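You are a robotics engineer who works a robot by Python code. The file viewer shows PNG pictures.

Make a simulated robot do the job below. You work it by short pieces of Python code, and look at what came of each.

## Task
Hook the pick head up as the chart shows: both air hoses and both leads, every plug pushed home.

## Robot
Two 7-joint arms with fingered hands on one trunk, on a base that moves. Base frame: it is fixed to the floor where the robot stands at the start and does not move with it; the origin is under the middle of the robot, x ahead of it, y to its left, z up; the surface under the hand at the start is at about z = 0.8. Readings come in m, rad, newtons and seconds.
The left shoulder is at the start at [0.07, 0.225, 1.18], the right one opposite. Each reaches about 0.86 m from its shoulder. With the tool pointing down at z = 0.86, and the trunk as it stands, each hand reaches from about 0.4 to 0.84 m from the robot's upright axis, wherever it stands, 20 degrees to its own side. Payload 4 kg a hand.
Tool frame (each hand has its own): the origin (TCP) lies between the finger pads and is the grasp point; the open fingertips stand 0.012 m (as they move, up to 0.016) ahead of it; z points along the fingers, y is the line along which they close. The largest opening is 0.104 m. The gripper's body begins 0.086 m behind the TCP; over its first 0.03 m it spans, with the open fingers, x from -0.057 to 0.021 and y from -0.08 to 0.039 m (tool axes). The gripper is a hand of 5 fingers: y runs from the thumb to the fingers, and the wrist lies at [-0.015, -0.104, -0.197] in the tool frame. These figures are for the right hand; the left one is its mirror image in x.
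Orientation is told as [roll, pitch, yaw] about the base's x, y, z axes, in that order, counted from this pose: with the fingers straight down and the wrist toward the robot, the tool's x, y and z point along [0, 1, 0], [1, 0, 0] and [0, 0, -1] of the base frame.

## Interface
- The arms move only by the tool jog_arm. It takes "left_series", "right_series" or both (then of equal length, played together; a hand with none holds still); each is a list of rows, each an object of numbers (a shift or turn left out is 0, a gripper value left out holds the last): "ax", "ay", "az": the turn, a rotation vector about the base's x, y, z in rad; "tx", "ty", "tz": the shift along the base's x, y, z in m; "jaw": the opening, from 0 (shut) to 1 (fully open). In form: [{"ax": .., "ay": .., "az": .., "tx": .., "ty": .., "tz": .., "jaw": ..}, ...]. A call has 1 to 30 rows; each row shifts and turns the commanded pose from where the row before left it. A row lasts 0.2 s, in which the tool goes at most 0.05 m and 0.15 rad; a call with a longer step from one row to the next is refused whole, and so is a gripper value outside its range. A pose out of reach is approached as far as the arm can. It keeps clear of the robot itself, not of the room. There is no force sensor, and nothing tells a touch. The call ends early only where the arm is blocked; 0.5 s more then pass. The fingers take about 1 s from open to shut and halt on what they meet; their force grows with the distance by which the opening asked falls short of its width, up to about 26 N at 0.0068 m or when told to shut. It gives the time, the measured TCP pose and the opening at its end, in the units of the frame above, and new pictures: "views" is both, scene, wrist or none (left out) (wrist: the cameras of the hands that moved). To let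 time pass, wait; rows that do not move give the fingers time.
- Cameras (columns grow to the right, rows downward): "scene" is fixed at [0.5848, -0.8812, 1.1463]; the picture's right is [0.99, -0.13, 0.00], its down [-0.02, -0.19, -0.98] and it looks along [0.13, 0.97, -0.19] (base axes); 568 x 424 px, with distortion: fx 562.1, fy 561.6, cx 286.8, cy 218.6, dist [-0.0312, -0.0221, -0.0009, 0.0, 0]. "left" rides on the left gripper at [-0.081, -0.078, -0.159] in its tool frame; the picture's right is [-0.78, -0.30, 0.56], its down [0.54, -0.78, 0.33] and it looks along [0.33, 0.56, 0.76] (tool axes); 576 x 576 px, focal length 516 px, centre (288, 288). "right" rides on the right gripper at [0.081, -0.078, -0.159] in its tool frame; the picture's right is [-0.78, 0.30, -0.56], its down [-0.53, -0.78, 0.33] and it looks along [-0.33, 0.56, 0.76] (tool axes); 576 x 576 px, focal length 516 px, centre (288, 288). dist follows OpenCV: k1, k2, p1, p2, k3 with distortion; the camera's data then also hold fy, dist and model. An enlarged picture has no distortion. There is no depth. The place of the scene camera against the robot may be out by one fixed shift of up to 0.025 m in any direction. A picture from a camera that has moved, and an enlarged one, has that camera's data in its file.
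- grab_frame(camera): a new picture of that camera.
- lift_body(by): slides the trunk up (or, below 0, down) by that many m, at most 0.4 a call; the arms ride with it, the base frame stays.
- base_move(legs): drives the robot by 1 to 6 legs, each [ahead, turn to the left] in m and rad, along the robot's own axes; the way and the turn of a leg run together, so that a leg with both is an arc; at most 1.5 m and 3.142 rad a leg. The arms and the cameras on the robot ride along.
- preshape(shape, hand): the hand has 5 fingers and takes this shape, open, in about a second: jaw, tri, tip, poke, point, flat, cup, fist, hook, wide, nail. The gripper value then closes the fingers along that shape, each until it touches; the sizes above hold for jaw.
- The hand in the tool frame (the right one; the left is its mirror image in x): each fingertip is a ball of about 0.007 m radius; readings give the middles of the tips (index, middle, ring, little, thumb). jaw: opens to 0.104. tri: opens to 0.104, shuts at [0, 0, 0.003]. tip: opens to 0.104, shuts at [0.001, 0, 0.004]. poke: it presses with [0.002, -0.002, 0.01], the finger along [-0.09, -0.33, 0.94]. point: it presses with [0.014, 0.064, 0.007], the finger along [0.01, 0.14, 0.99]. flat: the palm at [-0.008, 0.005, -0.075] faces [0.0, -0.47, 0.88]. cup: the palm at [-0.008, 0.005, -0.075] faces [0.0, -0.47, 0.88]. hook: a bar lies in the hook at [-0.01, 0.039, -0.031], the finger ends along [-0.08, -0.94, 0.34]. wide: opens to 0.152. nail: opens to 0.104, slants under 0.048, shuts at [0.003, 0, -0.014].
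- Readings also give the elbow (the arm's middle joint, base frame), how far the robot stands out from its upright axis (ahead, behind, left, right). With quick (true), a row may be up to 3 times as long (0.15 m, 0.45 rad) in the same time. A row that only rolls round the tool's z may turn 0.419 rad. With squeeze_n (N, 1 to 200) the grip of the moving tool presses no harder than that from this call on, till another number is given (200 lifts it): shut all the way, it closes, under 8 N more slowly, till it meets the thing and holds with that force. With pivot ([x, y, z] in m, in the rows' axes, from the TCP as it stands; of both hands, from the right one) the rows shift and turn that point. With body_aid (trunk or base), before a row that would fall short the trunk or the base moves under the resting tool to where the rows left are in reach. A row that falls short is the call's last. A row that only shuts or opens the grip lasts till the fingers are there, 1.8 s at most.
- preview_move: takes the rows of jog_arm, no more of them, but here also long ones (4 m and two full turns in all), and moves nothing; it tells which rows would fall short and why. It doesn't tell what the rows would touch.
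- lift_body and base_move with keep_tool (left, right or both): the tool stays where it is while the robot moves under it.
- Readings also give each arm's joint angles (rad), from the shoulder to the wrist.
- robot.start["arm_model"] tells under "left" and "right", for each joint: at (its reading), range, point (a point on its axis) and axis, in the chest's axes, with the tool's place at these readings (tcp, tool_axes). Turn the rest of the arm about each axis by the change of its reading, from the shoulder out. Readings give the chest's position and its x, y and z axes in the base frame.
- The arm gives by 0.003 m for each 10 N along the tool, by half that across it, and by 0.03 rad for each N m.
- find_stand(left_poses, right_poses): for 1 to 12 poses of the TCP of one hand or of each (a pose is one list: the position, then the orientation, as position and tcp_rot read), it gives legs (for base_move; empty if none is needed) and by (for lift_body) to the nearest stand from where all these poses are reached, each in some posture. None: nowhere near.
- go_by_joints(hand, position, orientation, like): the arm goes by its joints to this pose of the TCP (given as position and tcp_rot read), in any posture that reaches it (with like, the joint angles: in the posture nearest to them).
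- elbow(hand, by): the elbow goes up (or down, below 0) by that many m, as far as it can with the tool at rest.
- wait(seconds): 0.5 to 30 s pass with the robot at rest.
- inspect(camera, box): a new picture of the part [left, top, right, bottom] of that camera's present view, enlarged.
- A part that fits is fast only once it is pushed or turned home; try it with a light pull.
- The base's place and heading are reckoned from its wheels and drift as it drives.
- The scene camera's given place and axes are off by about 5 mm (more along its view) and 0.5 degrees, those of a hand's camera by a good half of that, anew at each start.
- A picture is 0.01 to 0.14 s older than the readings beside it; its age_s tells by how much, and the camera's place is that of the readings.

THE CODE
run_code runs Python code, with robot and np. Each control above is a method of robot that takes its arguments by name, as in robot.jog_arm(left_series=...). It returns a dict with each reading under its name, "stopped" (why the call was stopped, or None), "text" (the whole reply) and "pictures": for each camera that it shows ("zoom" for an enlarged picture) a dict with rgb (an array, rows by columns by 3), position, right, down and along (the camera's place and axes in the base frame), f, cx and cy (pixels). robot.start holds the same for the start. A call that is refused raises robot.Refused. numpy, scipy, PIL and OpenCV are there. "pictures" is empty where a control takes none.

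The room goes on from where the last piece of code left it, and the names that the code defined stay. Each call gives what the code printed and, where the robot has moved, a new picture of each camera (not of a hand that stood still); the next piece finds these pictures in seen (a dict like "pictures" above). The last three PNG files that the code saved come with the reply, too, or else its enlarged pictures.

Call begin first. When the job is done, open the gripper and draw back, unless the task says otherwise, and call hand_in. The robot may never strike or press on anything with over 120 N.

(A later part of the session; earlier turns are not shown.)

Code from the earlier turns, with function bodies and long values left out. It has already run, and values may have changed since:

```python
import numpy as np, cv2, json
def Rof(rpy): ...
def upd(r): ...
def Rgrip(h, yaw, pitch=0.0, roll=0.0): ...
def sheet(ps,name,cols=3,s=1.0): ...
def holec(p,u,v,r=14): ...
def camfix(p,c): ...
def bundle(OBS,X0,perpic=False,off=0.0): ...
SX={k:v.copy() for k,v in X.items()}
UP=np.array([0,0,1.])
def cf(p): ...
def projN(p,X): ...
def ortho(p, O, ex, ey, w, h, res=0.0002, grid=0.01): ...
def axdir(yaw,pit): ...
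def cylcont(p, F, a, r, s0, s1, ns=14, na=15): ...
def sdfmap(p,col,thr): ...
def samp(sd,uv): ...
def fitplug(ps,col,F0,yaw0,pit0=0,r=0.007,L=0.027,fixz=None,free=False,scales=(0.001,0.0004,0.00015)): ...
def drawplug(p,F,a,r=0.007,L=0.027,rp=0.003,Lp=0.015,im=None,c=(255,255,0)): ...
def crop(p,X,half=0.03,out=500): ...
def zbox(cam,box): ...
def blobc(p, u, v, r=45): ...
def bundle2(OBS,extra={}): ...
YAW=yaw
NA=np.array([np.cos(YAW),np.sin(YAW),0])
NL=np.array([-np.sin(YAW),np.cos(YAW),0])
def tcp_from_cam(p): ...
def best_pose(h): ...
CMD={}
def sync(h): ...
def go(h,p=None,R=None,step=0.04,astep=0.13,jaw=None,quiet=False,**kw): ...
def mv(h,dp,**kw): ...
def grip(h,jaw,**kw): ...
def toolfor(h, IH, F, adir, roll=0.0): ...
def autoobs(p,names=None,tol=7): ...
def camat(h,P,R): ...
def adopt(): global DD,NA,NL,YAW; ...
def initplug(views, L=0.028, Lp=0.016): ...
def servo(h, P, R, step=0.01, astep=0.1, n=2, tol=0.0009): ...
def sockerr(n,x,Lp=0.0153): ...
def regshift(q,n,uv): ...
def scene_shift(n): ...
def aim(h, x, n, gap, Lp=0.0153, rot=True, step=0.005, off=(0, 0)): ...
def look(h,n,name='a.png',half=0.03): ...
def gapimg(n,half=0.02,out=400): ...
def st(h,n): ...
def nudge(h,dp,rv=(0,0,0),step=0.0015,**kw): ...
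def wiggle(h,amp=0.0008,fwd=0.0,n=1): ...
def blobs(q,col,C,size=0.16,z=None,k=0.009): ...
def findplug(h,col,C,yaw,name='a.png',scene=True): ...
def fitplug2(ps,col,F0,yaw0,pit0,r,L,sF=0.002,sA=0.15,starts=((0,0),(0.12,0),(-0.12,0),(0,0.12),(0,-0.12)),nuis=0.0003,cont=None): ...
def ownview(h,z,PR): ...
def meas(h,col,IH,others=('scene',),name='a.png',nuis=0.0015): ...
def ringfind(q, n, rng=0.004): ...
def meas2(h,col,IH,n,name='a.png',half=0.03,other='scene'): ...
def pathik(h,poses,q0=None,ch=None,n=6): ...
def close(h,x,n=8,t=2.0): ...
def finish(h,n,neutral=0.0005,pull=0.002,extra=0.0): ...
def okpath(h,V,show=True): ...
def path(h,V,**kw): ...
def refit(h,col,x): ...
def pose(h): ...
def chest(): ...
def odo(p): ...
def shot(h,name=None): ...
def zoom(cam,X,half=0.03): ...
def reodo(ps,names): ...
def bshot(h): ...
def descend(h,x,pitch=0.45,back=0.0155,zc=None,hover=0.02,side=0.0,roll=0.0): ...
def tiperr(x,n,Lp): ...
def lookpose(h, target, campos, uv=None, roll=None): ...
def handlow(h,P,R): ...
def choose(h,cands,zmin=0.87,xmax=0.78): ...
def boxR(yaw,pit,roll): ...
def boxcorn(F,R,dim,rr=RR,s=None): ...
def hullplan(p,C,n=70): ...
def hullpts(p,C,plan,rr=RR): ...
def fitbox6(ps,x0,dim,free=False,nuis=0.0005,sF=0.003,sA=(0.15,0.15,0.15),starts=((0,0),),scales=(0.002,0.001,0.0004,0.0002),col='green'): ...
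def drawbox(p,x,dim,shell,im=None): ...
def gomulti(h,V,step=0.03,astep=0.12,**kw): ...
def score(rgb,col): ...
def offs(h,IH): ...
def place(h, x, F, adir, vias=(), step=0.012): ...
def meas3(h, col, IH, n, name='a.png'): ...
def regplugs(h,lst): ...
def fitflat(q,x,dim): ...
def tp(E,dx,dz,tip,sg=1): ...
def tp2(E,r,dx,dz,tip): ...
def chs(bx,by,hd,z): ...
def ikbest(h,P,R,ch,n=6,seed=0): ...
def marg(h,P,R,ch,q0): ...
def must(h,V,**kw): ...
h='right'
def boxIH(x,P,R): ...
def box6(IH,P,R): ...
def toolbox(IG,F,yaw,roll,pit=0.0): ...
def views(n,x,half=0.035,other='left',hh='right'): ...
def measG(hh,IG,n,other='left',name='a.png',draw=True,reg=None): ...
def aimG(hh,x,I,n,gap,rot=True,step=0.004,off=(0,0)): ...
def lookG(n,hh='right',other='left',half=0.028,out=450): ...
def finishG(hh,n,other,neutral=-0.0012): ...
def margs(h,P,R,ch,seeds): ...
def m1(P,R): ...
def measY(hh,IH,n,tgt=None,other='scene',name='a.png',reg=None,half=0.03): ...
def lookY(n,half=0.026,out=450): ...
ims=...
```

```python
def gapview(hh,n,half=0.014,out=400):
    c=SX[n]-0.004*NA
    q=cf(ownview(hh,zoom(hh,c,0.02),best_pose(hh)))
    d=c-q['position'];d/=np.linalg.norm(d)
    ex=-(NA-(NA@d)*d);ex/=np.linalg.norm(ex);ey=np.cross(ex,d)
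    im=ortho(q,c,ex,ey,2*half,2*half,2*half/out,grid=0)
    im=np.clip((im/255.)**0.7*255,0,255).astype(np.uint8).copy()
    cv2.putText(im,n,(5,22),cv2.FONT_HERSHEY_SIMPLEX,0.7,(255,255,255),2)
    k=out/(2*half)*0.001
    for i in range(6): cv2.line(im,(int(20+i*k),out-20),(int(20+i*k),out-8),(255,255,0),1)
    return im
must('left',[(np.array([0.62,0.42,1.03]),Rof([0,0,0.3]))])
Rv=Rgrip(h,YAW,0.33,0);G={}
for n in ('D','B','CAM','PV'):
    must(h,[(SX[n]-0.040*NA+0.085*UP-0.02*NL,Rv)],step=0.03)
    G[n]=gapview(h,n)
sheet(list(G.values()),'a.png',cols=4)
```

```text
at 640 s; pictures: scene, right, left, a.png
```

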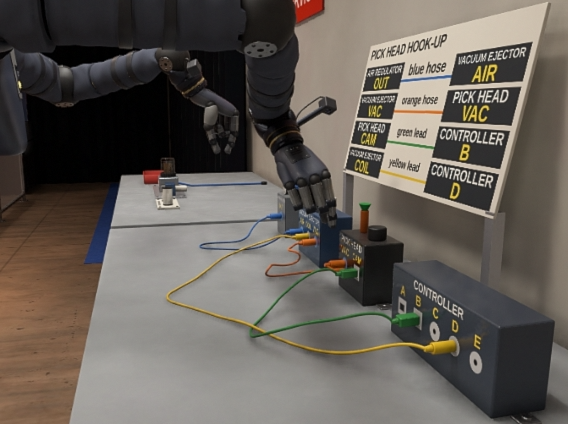

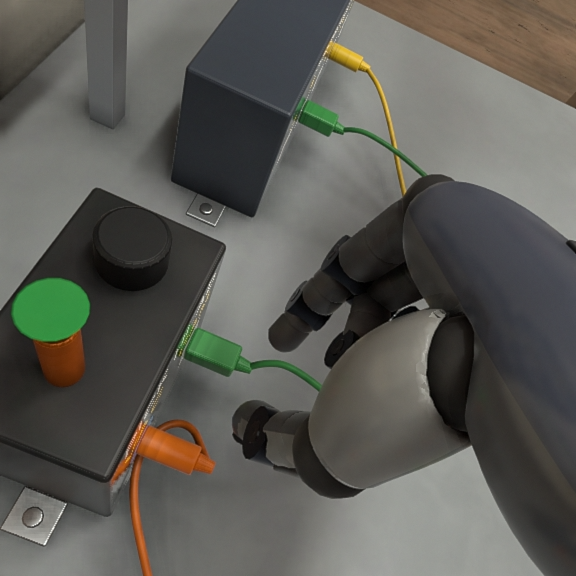

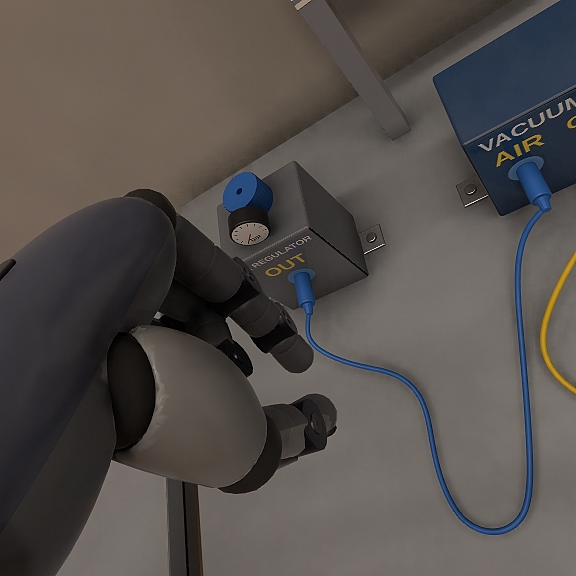

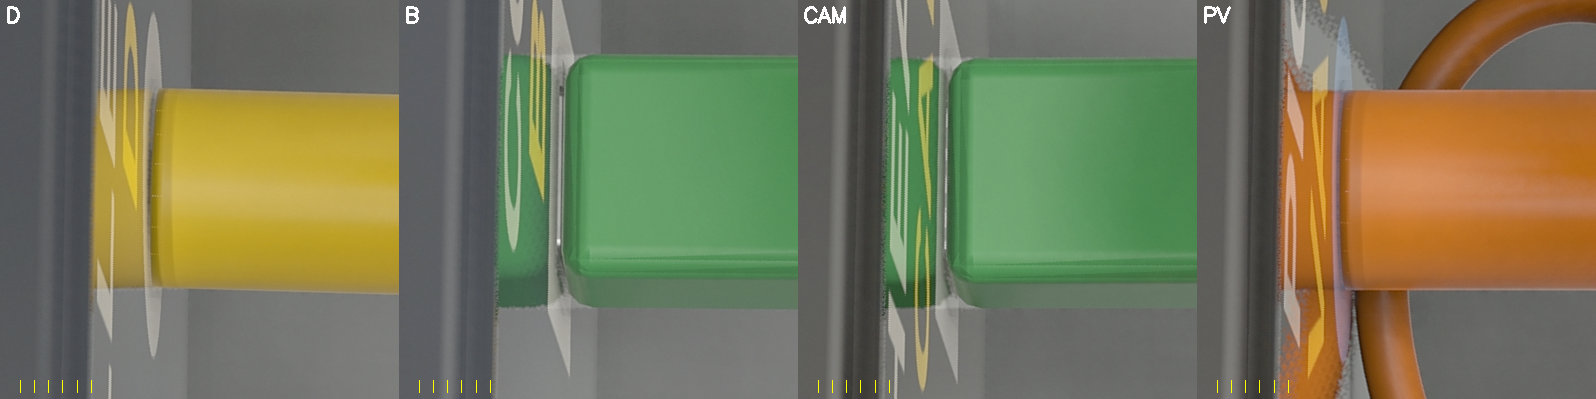

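```python
Rg=Rgrip(h,YAW,0.45,0);Pg=SX['B']-0.0165*NA-Rg@np.array([0.001,0,0.0035])-np.array([0.0007,0.0013,-0.0004])
must(h,[(SX['B']-0.04*NA+0.085*UP,Rv),(Pg+0.03*UP-0.008*NA,Rg)],step=0.03)
grip(h,0.28)
servo(h,Pg+0.02*UP,Rg,step=0.01)
servo(h,Pg,Rg,step=0.005)
sheet(lookY('B'),'a.png',cols=2);st(h,'B')
```

```text
width 0.0277 [[-0.0006, 0.0207, 0.0041], [-0.0096, -0.0035, -0.0462], [0.0002, -0.0227, 0.003]]
right at [ 0.84   -0.2077  0.874 ] err mm [ 0.6 -0.   0.2] [-0.002  0.003 -0.002]
right at [ 0.8415 -0.2085  0.8542] err mm [-1.   0.7  0. ] [-0.002  0.002 -0.002]
tcp [-18.9  -2.    3.1] cmd-meas [-0.7  0.2 -1. ] [ 0.452  0.002 -1.446] w 0.0278
at 647 s; pictures: scene, right, a.png
```

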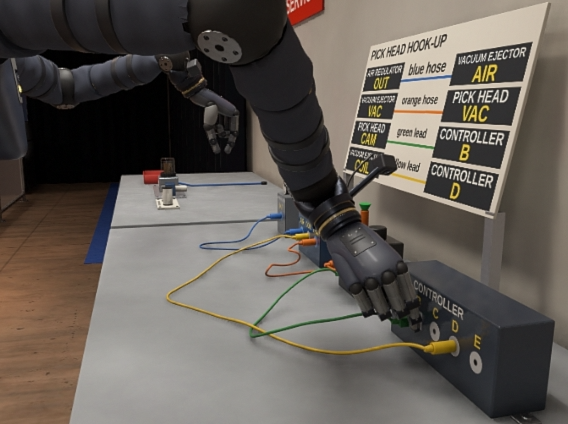

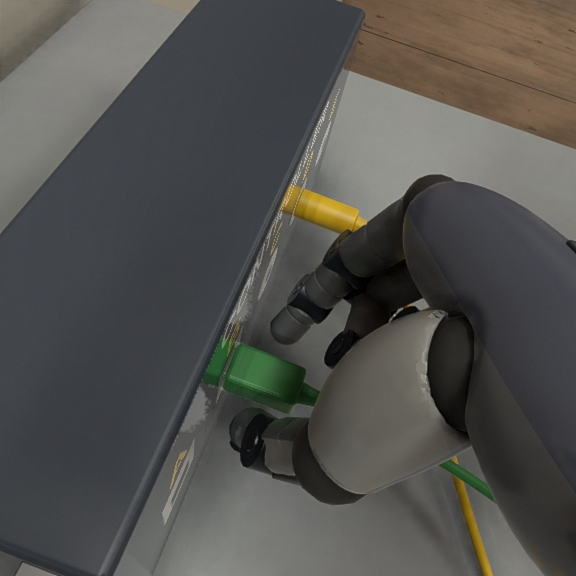

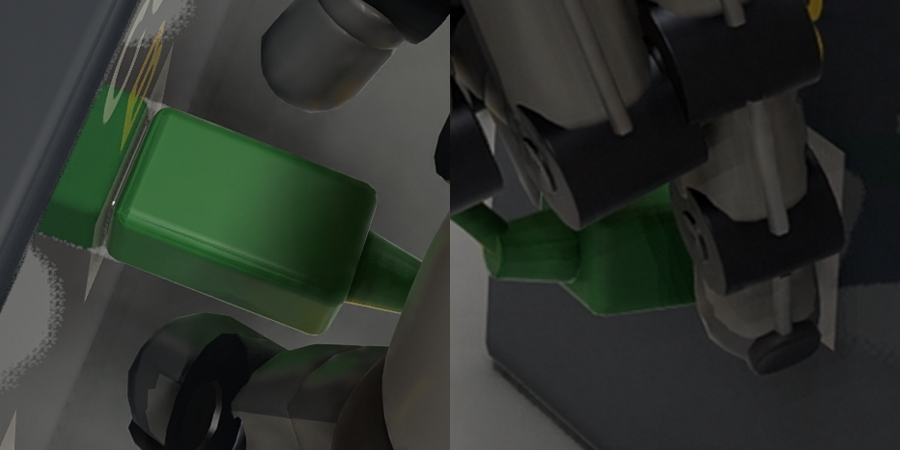

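```python
grip(h,0.0,squeeze_n=200);st(h,'B')
wiggle(h,0.0005,0.003);st(h,'B')
wiggle(h,0.0007,0.0035);st(h,'B')
ims=lookY('B')
nudge(h,-0.0055*NA,step=0.002);st(h,'B')
grip(h,0.28);sync(h)
must(h,[(CMD[h][0]-0.006*NA+0.025*UP,CMD[h][1])],step=0.008)
must(h,[(SX['B']-0.040*NA+0.085*UP-0.02*NL,Rv)],step=0.03)
G['B2']=gapview(h,'B')
sheet([G['B'],G['B2'],G['CAM']],'a.png',cols=3)
```

```text
width 0.0093 [[0.0009, 0.01, 0.0043], [-0.0079, -0.0028, -0.0518], [0.0005, -0.0142, 0.0032]]
tcp [-18.8  -1.7   2.8] cmd-meas [-0.8 -0.2 -0.6] [ 0.454 -0.    -1.446] w 0.0093
tcp [-17.4  -2.    2.9] cmd-meas [ 0.8  0.1 -0.8] [ 0.452  0.    -1.446] w 0.0085
tcp [-16.8  -1.3   3.8] cmd-meas [ 3.8 -0.6 -1.6] [ 0.449  0.001 -1.445] w 0.0083
tcp [-17.7  -2.5   2.7] cmd-meas [-0.9  0.7 -0.6] [ 0.453  0.001 -1.443] w 0.0083
width 0.0297 [[0.0001, 0.0215, 0.0043], [-0.009, -0.0031, -0.049], [-0.0005, -0.0234, 0.0035]]
at 657 s; pictures: scene, right, a.png
```

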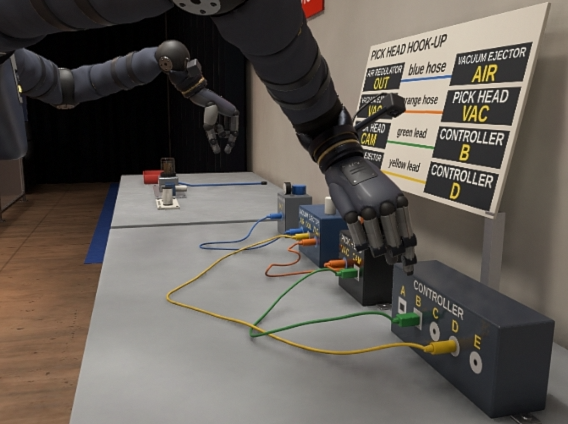

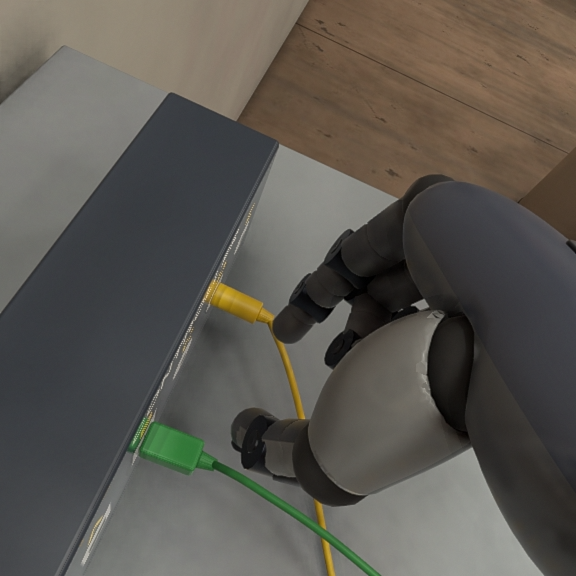

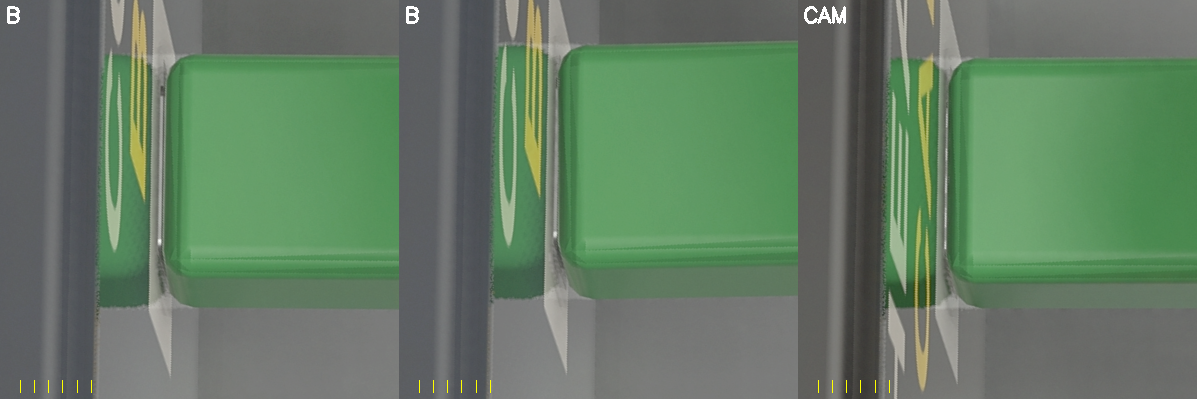

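```python
must(h,[(np.array([0.72,-0.27,1.0]),Rgrip(h,0.3,0.3,0))],step=0.035)
hl='left';Rvl=Rgrip(hl,YAW,0.30,0)
tg={n:SX[n]-0.047*NA+0.09*UP+0.02*NL for n in ('VAC','COIL','AIR','OUT')}
V=[(np.array([0.70,0.35,1.0]),Rgrip(hl,-0.5,0.15,0))]+[(tg[n],Rvl) for n in tg]
pathik(hl,V);print(okpath(hl,V))
```

```text
[0.7  0.35 1.  ] [ 1.18  0.52 -1.16  1.74  0.58 -1.8   1.7 ] 0.0 [0.38 0.47 1.12]
[0.756 0.252 0.941] [ 1.15  0.04 -1.25  1.24  0.4  -1.98  2.36] 0.0 [0.46 0.33 1.1 ]
[0.75  0.301 0.941] [ 1.14  0.16 -1.24  1.31  0.42 -1.95  2.31] 0.0 [0.44 0.37 1.1 ]
[0.744 0.351 0.941] [ 1.14  0.27 -1.22  1.35  0.43 -1.9   2.26] 0.0 [0.42 0.4  1.1 ]
[0.72  0.539 0.941] [ 1.15  0.6  -1.16  1.28  0.49 -1.61  2.01] 0.0 [0.36 0.49 1.12]
every row is in reach
True
at 659 s; pictures: scene, right
```

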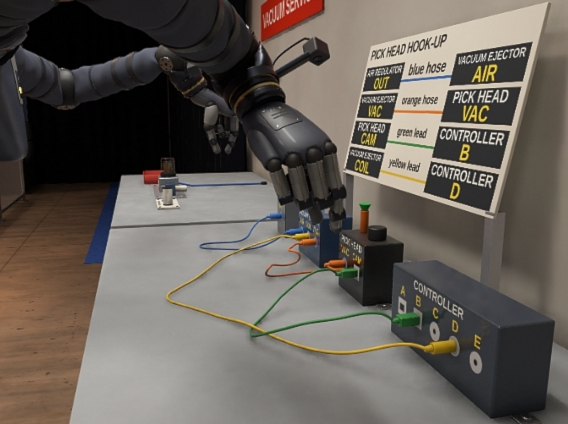

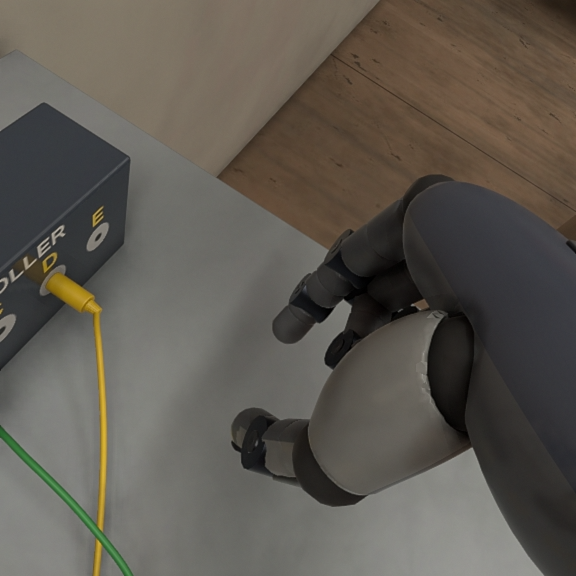

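```python
must(hl,V[:1],step=0.03)
for n in tg:
    must(hl,[(tg[n],Rvl)],step=0.03)
    G[n]=gapview(hl,n)
sheet([G[n] for n in tg],'a.png',cols=4)
```

```text
at 667 s; pictures: scene, left, a.png
```

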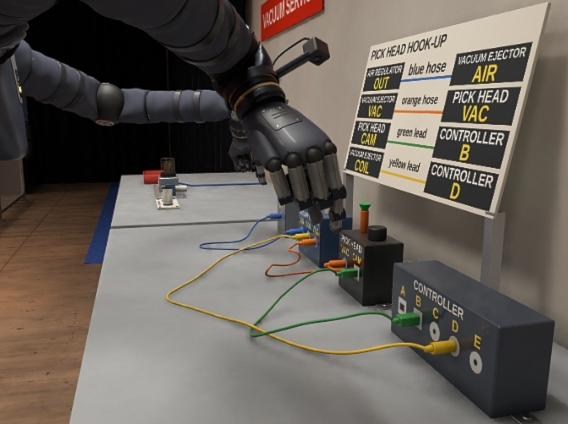

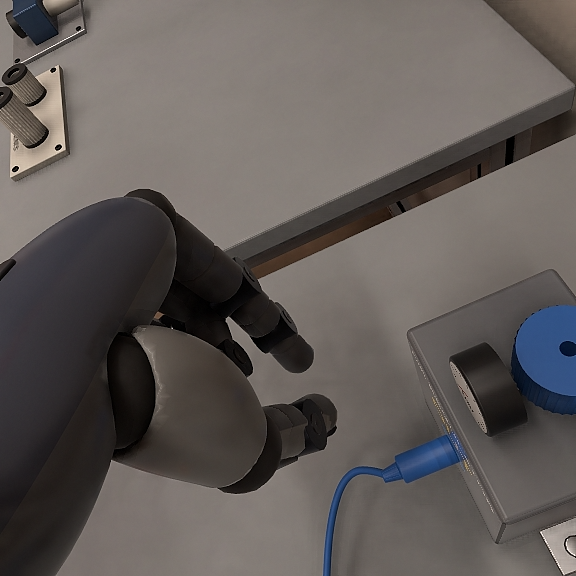

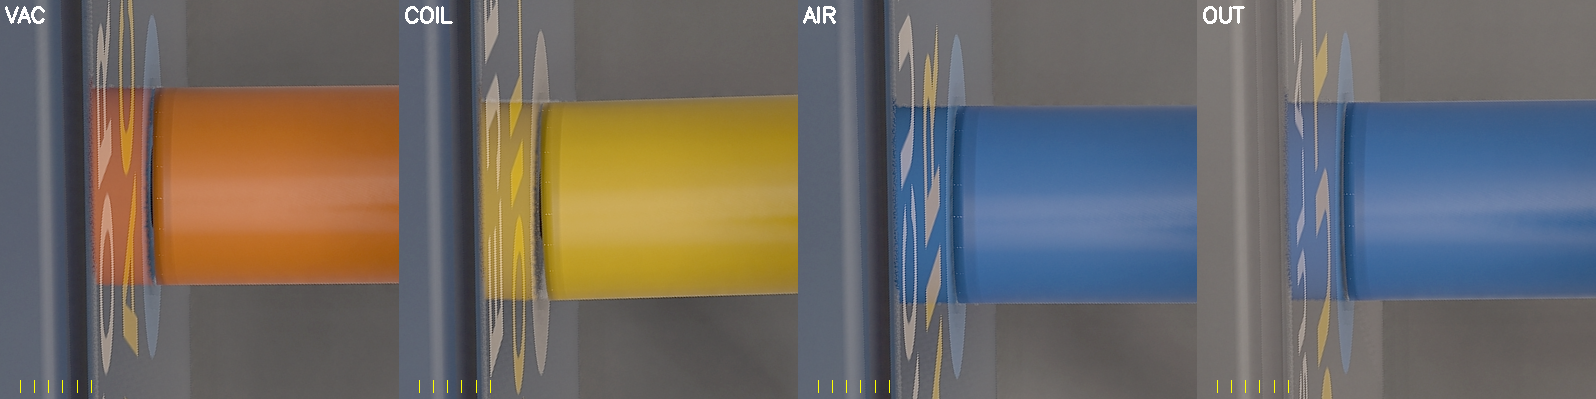

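```python
must(hl,[(np.array([0.66,0.50,1.0]),Rgrip(hl,-0.5,0.15,0)),(np.array([0.60,0.45,1.05]),Rof([0,0,0.2]))],step=0.035)
must(h,[(np.array([0.68,-0.25,1.05]),Rgrip(h,0.8,0.1,0)),(np.array([0.66,-0.20,1.09]),Rgrip(h,1.4,0.0,0))],step=0.035)
grip(hl,1.0);grip(h,1.0)
upd(robot.wait(seconds=5))
a=zbox('scene',[330,0,568,230]);b=zbox('scene',[230,180,500,382]);c=zbox('scene',[235,190,395,310])
sheet([a,b,c],'a.png',cols=3)
```

```text
width 0.0986 [[0.0005, 0.0587, 0.0018], [0.0076, -0.0038, -0.0471], [-0.0001, -0.0588, 0.0021]]
width 0.093 [[-0.0006, 0.0576, 0.0032], [-0.0095, -0.0029, -0.0472], [-0.0004, -0.0595, 0.0007]]
at 689 s; pictures: scene, right, left, a.png
```

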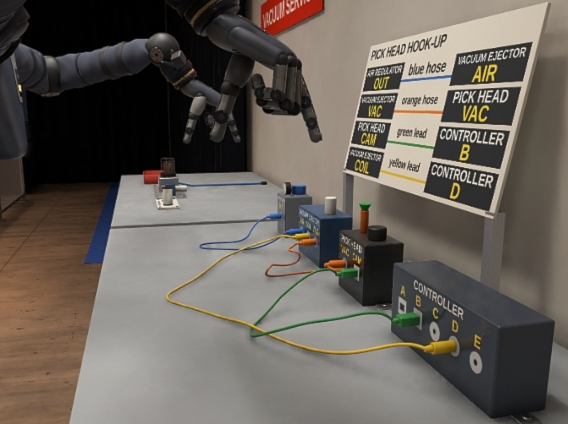

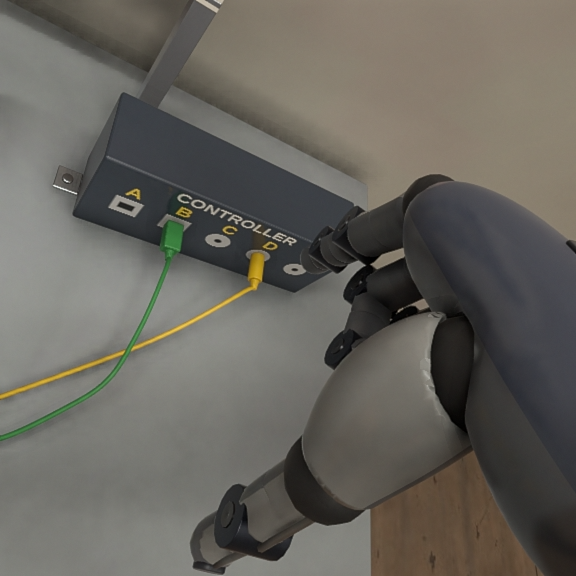

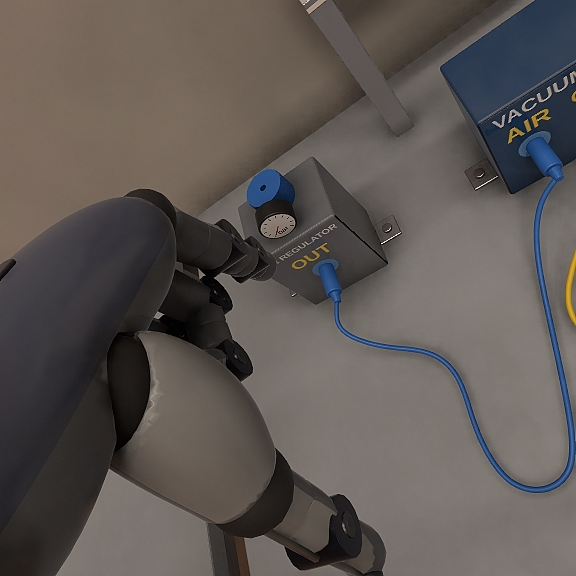

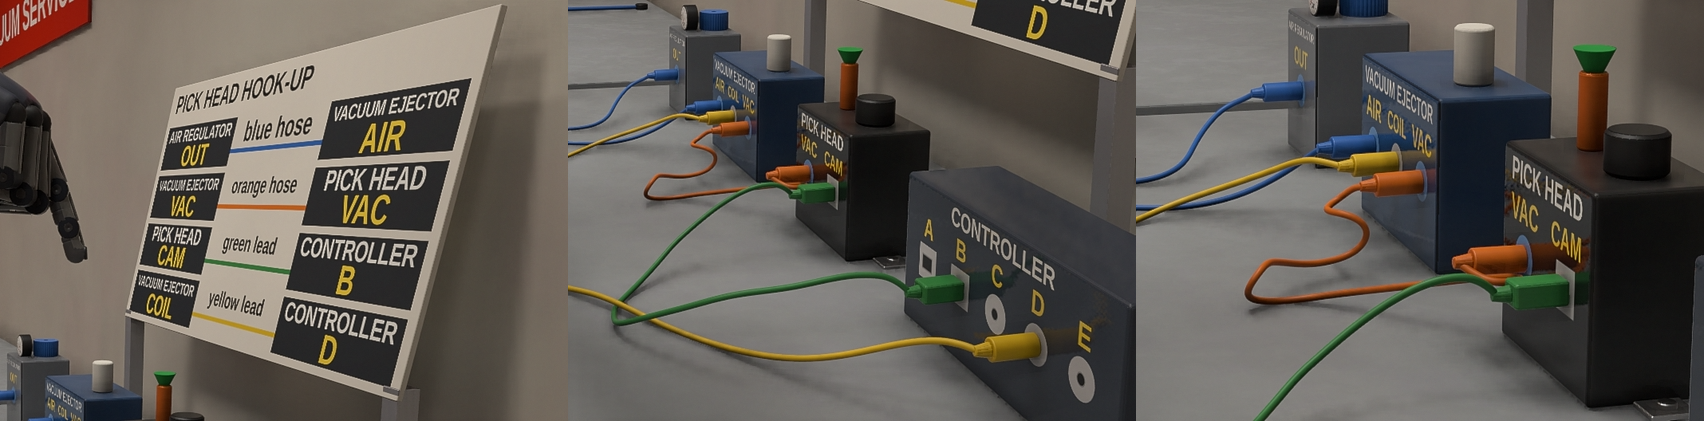

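Request:
hand_in()

```text
Handed in.
```

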